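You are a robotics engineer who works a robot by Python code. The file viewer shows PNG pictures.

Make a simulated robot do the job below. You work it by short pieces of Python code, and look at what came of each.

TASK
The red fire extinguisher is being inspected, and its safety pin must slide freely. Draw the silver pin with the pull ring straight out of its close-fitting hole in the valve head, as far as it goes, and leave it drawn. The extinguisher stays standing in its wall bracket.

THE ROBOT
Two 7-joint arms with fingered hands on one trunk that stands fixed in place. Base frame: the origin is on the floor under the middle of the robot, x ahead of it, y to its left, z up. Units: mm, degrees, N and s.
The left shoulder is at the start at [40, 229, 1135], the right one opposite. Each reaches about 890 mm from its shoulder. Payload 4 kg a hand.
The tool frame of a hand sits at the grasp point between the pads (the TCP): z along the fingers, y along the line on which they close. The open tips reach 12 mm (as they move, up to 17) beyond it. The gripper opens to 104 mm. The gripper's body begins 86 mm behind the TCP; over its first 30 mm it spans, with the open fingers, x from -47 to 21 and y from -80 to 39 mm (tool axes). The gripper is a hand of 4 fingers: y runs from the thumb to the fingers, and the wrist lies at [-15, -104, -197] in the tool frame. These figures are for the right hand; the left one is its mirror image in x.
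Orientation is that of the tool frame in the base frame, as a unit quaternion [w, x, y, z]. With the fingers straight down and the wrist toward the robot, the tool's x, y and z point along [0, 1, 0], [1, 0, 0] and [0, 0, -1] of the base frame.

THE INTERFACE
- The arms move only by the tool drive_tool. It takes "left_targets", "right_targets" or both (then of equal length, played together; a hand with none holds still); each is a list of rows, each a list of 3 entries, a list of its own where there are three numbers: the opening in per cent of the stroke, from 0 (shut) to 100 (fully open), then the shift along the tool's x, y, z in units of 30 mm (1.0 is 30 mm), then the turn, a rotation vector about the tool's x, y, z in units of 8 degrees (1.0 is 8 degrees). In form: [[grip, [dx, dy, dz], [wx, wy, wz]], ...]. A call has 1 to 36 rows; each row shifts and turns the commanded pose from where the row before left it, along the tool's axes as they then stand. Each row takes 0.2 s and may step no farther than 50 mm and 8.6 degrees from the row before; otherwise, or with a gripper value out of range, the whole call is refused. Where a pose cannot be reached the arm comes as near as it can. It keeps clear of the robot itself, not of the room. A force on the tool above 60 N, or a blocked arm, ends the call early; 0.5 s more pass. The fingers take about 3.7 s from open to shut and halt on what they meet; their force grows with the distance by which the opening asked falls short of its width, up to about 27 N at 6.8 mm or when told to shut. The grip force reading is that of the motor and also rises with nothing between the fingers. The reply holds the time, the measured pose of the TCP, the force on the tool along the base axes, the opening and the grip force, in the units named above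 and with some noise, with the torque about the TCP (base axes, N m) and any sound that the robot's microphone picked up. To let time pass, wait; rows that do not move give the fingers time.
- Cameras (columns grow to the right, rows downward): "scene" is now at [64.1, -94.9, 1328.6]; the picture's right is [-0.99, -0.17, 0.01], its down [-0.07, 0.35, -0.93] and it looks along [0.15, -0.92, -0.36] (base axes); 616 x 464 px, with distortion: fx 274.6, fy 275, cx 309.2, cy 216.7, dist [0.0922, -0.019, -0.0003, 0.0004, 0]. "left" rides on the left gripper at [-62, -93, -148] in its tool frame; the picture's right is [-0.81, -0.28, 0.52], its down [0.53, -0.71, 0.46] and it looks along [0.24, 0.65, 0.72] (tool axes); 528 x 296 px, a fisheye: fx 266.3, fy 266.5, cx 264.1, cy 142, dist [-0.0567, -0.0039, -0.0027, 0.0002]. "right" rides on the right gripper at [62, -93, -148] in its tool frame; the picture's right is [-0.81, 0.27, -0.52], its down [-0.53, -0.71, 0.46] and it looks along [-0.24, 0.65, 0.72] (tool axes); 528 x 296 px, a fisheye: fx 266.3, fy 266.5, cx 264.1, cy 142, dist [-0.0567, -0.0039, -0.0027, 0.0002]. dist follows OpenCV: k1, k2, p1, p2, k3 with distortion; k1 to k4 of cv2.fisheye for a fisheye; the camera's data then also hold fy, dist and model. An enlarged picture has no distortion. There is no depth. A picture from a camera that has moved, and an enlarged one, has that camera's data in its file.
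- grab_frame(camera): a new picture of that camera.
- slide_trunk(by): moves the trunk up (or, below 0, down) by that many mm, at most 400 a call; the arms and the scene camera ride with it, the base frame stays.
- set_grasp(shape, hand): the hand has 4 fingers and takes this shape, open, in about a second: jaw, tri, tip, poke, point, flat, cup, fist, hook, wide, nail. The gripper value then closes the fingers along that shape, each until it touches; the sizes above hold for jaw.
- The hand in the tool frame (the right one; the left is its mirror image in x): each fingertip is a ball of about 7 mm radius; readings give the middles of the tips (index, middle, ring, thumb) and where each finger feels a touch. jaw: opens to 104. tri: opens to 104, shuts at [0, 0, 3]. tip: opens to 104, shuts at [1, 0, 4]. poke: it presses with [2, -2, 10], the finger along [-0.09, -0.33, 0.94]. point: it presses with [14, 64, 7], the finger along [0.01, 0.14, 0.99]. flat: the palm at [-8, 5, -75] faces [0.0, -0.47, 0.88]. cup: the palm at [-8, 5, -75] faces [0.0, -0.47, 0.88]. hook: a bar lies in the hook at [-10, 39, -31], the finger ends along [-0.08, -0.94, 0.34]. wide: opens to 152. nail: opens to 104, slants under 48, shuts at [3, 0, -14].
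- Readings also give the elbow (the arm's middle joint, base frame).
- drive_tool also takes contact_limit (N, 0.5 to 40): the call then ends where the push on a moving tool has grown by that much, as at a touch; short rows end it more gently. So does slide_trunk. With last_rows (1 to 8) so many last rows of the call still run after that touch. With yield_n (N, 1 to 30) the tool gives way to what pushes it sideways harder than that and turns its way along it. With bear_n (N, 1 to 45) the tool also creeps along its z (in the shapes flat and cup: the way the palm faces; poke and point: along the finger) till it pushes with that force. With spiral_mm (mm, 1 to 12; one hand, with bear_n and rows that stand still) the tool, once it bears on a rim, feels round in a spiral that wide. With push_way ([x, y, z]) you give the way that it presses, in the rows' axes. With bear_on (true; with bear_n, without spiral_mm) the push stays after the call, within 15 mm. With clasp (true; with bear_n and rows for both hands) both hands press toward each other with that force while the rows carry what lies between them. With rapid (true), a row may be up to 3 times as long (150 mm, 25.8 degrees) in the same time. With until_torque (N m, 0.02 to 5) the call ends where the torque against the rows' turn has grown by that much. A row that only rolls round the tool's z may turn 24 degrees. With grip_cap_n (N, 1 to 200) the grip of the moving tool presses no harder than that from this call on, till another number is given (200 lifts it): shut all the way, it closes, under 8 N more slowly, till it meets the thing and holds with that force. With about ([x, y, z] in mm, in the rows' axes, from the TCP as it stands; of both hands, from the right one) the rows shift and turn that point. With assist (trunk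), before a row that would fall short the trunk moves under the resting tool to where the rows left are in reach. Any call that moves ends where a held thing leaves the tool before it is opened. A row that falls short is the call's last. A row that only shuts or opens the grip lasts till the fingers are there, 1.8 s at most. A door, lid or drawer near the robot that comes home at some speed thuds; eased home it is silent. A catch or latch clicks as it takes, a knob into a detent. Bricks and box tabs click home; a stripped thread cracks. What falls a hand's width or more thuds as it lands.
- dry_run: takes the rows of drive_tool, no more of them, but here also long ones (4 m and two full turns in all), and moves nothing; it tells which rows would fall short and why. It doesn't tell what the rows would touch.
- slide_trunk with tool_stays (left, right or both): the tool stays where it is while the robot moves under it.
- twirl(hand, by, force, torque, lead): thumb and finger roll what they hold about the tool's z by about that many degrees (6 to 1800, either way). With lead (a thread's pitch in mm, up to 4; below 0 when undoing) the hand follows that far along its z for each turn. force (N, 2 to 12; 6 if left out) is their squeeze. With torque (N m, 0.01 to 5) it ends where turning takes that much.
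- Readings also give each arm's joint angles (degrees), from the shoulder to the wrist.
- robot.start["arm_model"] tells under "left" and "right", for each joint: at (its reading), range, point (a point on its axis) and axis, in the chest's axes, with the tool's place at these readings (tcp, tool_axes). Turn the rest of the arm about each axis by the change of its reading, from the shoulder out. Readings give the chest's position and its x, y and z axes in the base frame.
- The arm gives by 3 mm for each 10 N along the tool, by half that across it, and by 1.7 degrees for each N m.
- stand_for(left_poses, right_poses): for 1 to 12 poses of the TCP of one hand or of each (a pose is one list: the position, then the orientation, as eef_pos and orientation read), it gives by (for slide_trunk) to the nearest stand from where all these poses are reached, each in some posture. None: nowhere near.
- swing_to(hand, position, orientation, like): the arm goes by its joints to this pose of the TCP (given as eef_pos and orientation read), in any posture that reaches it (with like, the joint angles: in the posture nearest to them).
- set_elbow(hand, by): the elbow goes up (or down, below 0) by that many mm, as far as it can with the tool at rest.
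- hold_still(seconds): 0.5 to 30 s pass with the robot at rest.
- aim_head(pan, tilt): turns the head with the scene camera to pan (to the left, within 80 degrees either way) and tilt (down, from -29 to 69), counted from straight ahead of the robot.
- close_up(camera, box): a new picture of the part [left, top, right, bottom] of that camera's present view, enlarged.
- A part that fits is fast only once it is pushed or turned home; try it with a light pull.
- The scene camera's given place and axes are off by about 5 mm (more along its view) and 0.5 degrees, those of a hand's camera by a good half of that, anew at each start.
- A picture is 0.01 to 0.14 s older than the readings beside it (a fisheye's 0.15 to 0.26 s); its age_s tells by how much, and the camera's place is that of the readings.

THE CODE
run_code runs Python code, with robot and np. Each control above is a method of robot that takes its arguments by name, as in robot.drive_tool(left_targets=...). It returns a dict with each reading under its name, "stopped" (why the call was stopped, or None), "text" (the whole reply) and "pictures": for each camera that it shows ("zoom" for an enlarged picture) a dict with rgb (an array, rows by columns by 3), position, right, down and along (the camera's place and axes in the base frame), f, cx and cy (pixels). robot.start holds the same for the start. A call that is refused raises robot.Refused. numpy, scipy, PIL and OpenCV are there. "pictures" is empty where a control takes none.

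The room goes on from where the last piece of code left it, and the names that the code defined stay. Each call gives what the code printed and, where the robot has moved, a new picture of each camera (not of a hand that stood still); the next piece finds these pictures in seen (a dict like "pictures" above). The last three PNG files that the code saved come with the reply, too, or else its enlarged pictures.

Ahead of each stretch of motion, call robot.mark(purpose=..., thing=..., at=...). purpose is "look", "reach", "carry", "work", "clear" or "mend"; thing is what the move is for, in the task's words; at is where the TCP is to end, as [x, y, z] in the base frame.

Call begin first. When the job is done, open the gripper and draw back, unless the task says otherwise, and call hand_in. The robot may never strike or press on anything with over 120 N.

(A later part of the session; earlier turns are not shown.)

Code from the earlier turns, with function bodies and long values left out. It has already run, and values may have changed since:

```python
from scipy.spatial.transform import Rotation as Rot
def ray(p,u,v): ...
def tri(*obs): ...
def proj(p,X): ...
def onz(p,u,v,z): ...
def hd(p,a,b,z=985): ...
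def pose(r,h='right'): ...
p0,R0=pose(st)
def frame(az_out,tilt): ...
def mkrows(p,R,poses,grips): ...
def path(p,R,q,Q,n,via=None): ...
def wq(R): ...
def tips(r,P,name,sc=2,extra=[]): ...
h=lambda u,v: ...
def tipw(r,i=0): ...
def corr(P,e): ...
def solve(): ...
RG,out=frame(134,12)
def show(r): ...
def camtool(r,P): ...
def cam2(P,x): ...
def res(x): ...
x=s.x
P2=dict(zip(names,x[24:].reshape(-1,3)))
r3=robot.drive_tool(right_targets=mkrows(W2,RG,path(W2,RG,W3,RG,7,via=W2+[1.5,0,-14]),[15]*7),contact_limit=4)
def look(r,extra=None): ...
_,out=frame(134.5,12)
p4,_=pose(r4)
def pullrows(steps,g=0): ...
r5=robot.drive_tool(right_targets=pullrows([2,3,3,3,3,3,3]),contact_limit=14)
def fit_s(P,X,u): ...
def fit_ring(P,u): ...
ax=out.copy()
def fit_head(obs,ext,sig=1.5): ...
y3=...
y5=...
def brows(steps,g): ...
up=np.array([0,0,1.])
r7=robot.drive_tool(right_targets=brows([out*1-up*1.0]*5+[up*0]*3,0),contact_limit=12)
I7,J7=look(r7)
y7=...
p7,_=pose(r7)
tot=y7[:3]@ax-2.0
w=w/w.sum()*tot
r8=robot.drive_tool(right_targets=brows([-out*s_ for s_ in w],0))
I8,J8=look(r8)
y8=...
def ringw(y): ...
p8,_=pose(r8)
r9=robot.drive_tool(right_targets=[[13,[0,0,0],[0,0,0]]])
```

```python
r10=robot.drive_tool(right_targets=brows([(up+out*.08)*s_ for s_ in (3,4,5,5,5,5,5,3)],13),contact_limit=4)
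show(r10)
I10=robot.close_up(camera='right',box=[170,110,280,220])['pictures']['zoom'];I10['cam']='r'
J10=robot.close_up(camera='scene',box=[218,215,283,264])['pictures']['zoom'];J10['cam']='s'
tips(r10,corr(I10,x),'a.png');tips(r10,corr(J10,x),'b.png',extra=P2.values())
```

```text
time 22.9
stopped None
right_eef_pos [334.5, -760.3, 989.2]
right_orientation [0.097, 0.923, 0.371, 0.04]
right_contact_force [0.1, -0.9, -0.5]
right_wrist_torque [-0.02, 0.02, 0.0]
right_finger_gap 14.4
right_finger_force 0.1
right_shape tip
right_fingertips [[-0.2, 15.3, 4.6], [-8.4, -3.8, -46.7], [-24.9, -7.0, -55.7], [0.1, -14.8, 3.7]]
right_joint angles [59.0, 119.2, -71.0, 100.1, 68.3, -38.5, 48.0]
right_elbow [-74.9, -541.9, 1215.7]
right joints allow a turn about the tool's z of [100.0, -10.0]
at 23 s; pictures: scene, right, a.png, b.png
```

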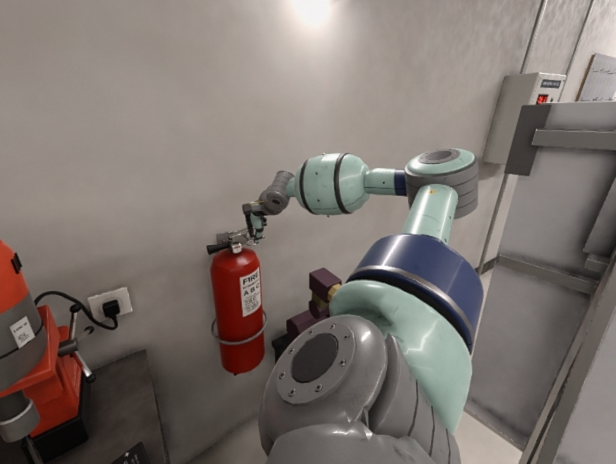

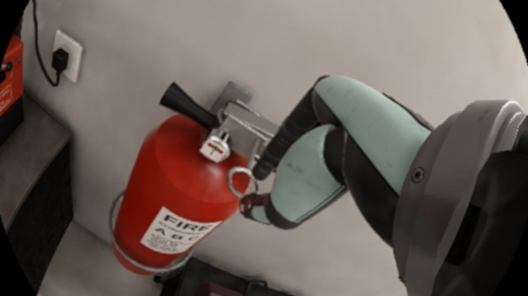

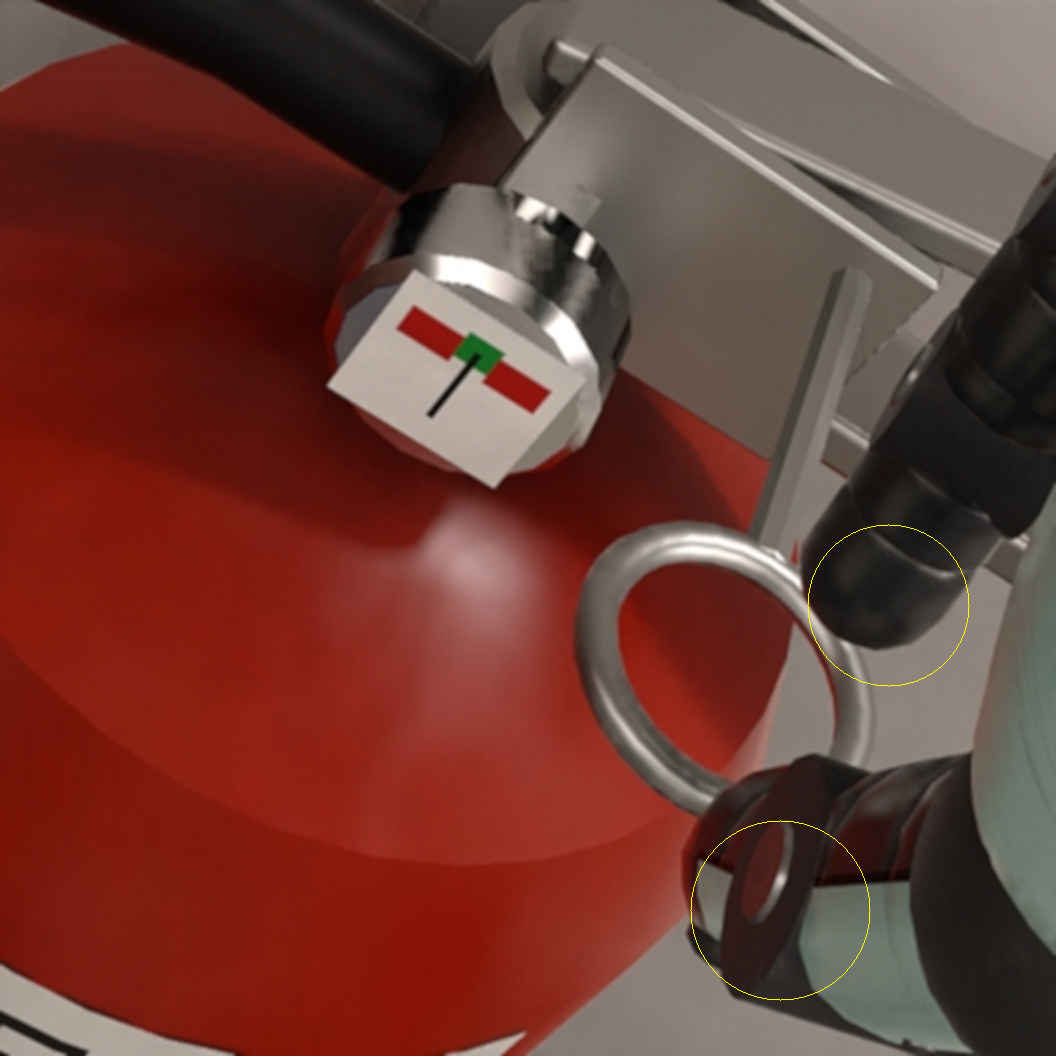

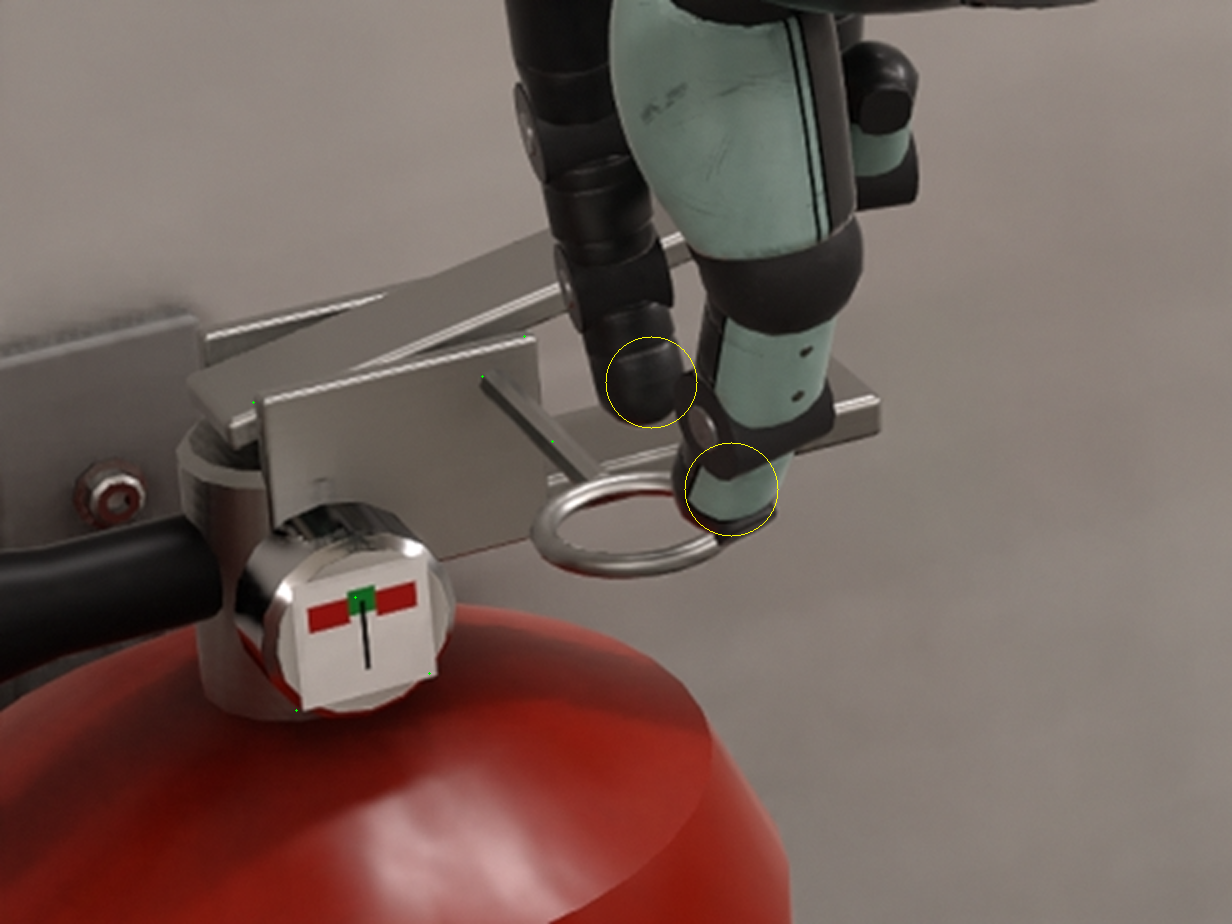

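```python
y10=fit_head([(J10,'ptl',263,402),(J10,'ptr',535,337),(J10,'pin',493,380),(J10,'green',361,600),(J10,'cbl',302,712),(J10,'cbr',436,676),(I10,'green',478,354),(I10,'cbl',326,385),(I10,'cbr',495,490),(I10,'pin',853,282),(I10,'ptl',600,58),(I10,'ptr',936,287)],[(J10,0,-1,530),(J10,1,1,579),(I10,0,-1,575),(I10,1,-1,520),(I10,0,1,875)])
# same measure with the bottle taken as upright
Q=corr(I10,x);zz=P2['pin'][2]
a_=onz(Q,*h(853,282),zz);b_=onz(Q,*h(725,670),zz);w_=np.linalg.norm(onz(Q,*h(600,58),zz+4.5)-onz(Q,*h(936,287),zz+4.5))
print(np.linalg.norm(a_-b_)*45.46/w_-28.75,w_)
p10,_=pose(r10)
W4=p10+out*120+up*110
rows=mkrows(p10,RG,path(p10,RG,W4,RG,14,via=p10+out*35+up*70),np.linspace(16,100,14))
print(robot.dry_run(right_targets=rows)['text'])
```

```text
cost 3.7 out 3.3 side 0.6 up 0.7 | lean 0.1 roll -0.2 yaw -1.2 | PIN 31.8 [-1.785  0.142 -2.096]
31.94399603565511 46.30962959503309
every row is in reach
right fingertips at the last pose, as now bent (base frame): [[261.0, -684.0, 1098.0], [234.0, -669.0, 1145.0], [219.0, -677.0, 1152.0], [241.0, -663.0, 1094.0]]
at 23 s; pictures: scene
```

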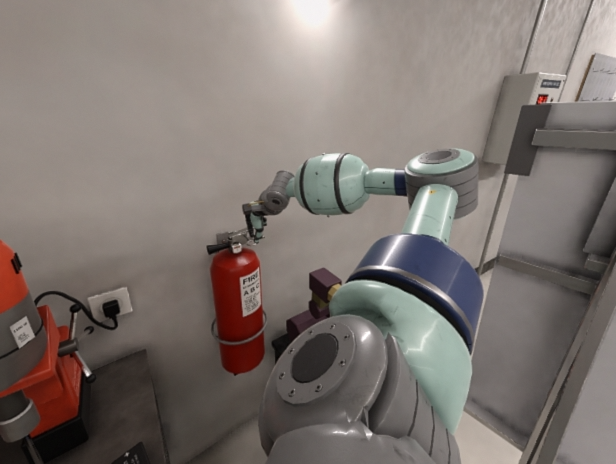

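```python
W4=np.array([300,-650,1115.]);R4=RG*Rot.from_rotvec((RG.inv()*R0).as_rotvec()*.25)
robot.mark(purpose='clear',thing='safety pin',at=W4.tolist())
r11=robot.drive_tool(right_targets=mkrows(p10,RG,path(p10,RG,W4,R4,14,via=p10+out*30+up*75),np.linspace(18,100,14)))
show(r11)
Z1=robot.close_up(camera='scene',box=[205,205,285,265]);Z2=robot.close_up(camera='scene',box=[130,210,360,385])
```

```text
time 26.2
stopped None
right_eef_pos [299.0, -647.6, 1115.6]
right_orientation [0.075, 0.883, 0.463, 0.031]
right_contact_force [0.2, 0.7, -0.7]
right_wrist_torque [0.01, 0.01, 0.0]
right_finger_gap 78.2
right_finger_force 0.1
right_shape tip
right_fingertips [[-0.1, 45.6, 4.1], [-8.4, -3.8, -46.7], [-24.9, -7.0, -55.7], [-1.3, -45.7, 2.5]]
right_joint angles [62.1, 131.9, -52.6, 114.9, 90.6, -54.1, 31.1]
right_elbow [-140.0, -501.3, 1247.7]
right joints allow a turn about the tool's z of [180.0, -110.0]
at 27 s; pictures: scene, right, 062_zoom.png, 063_zoom.png
```

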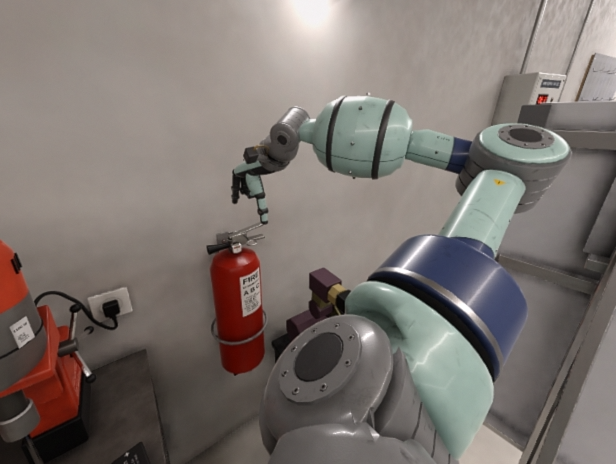

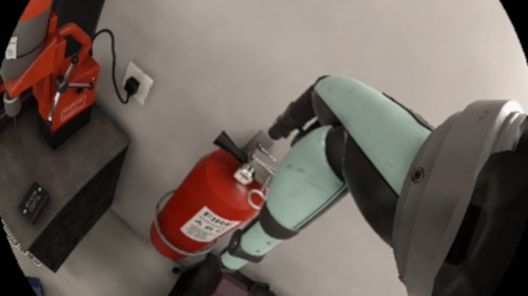

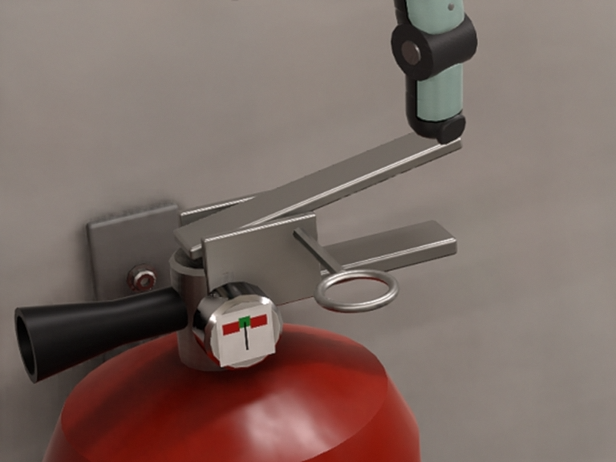

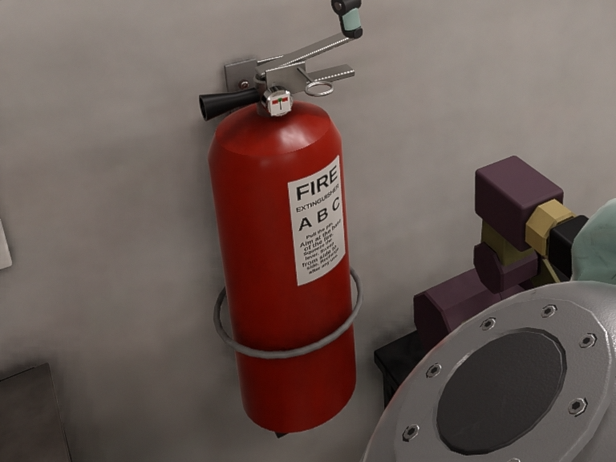

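Request:
hand_in()

```text
Handed in.
```

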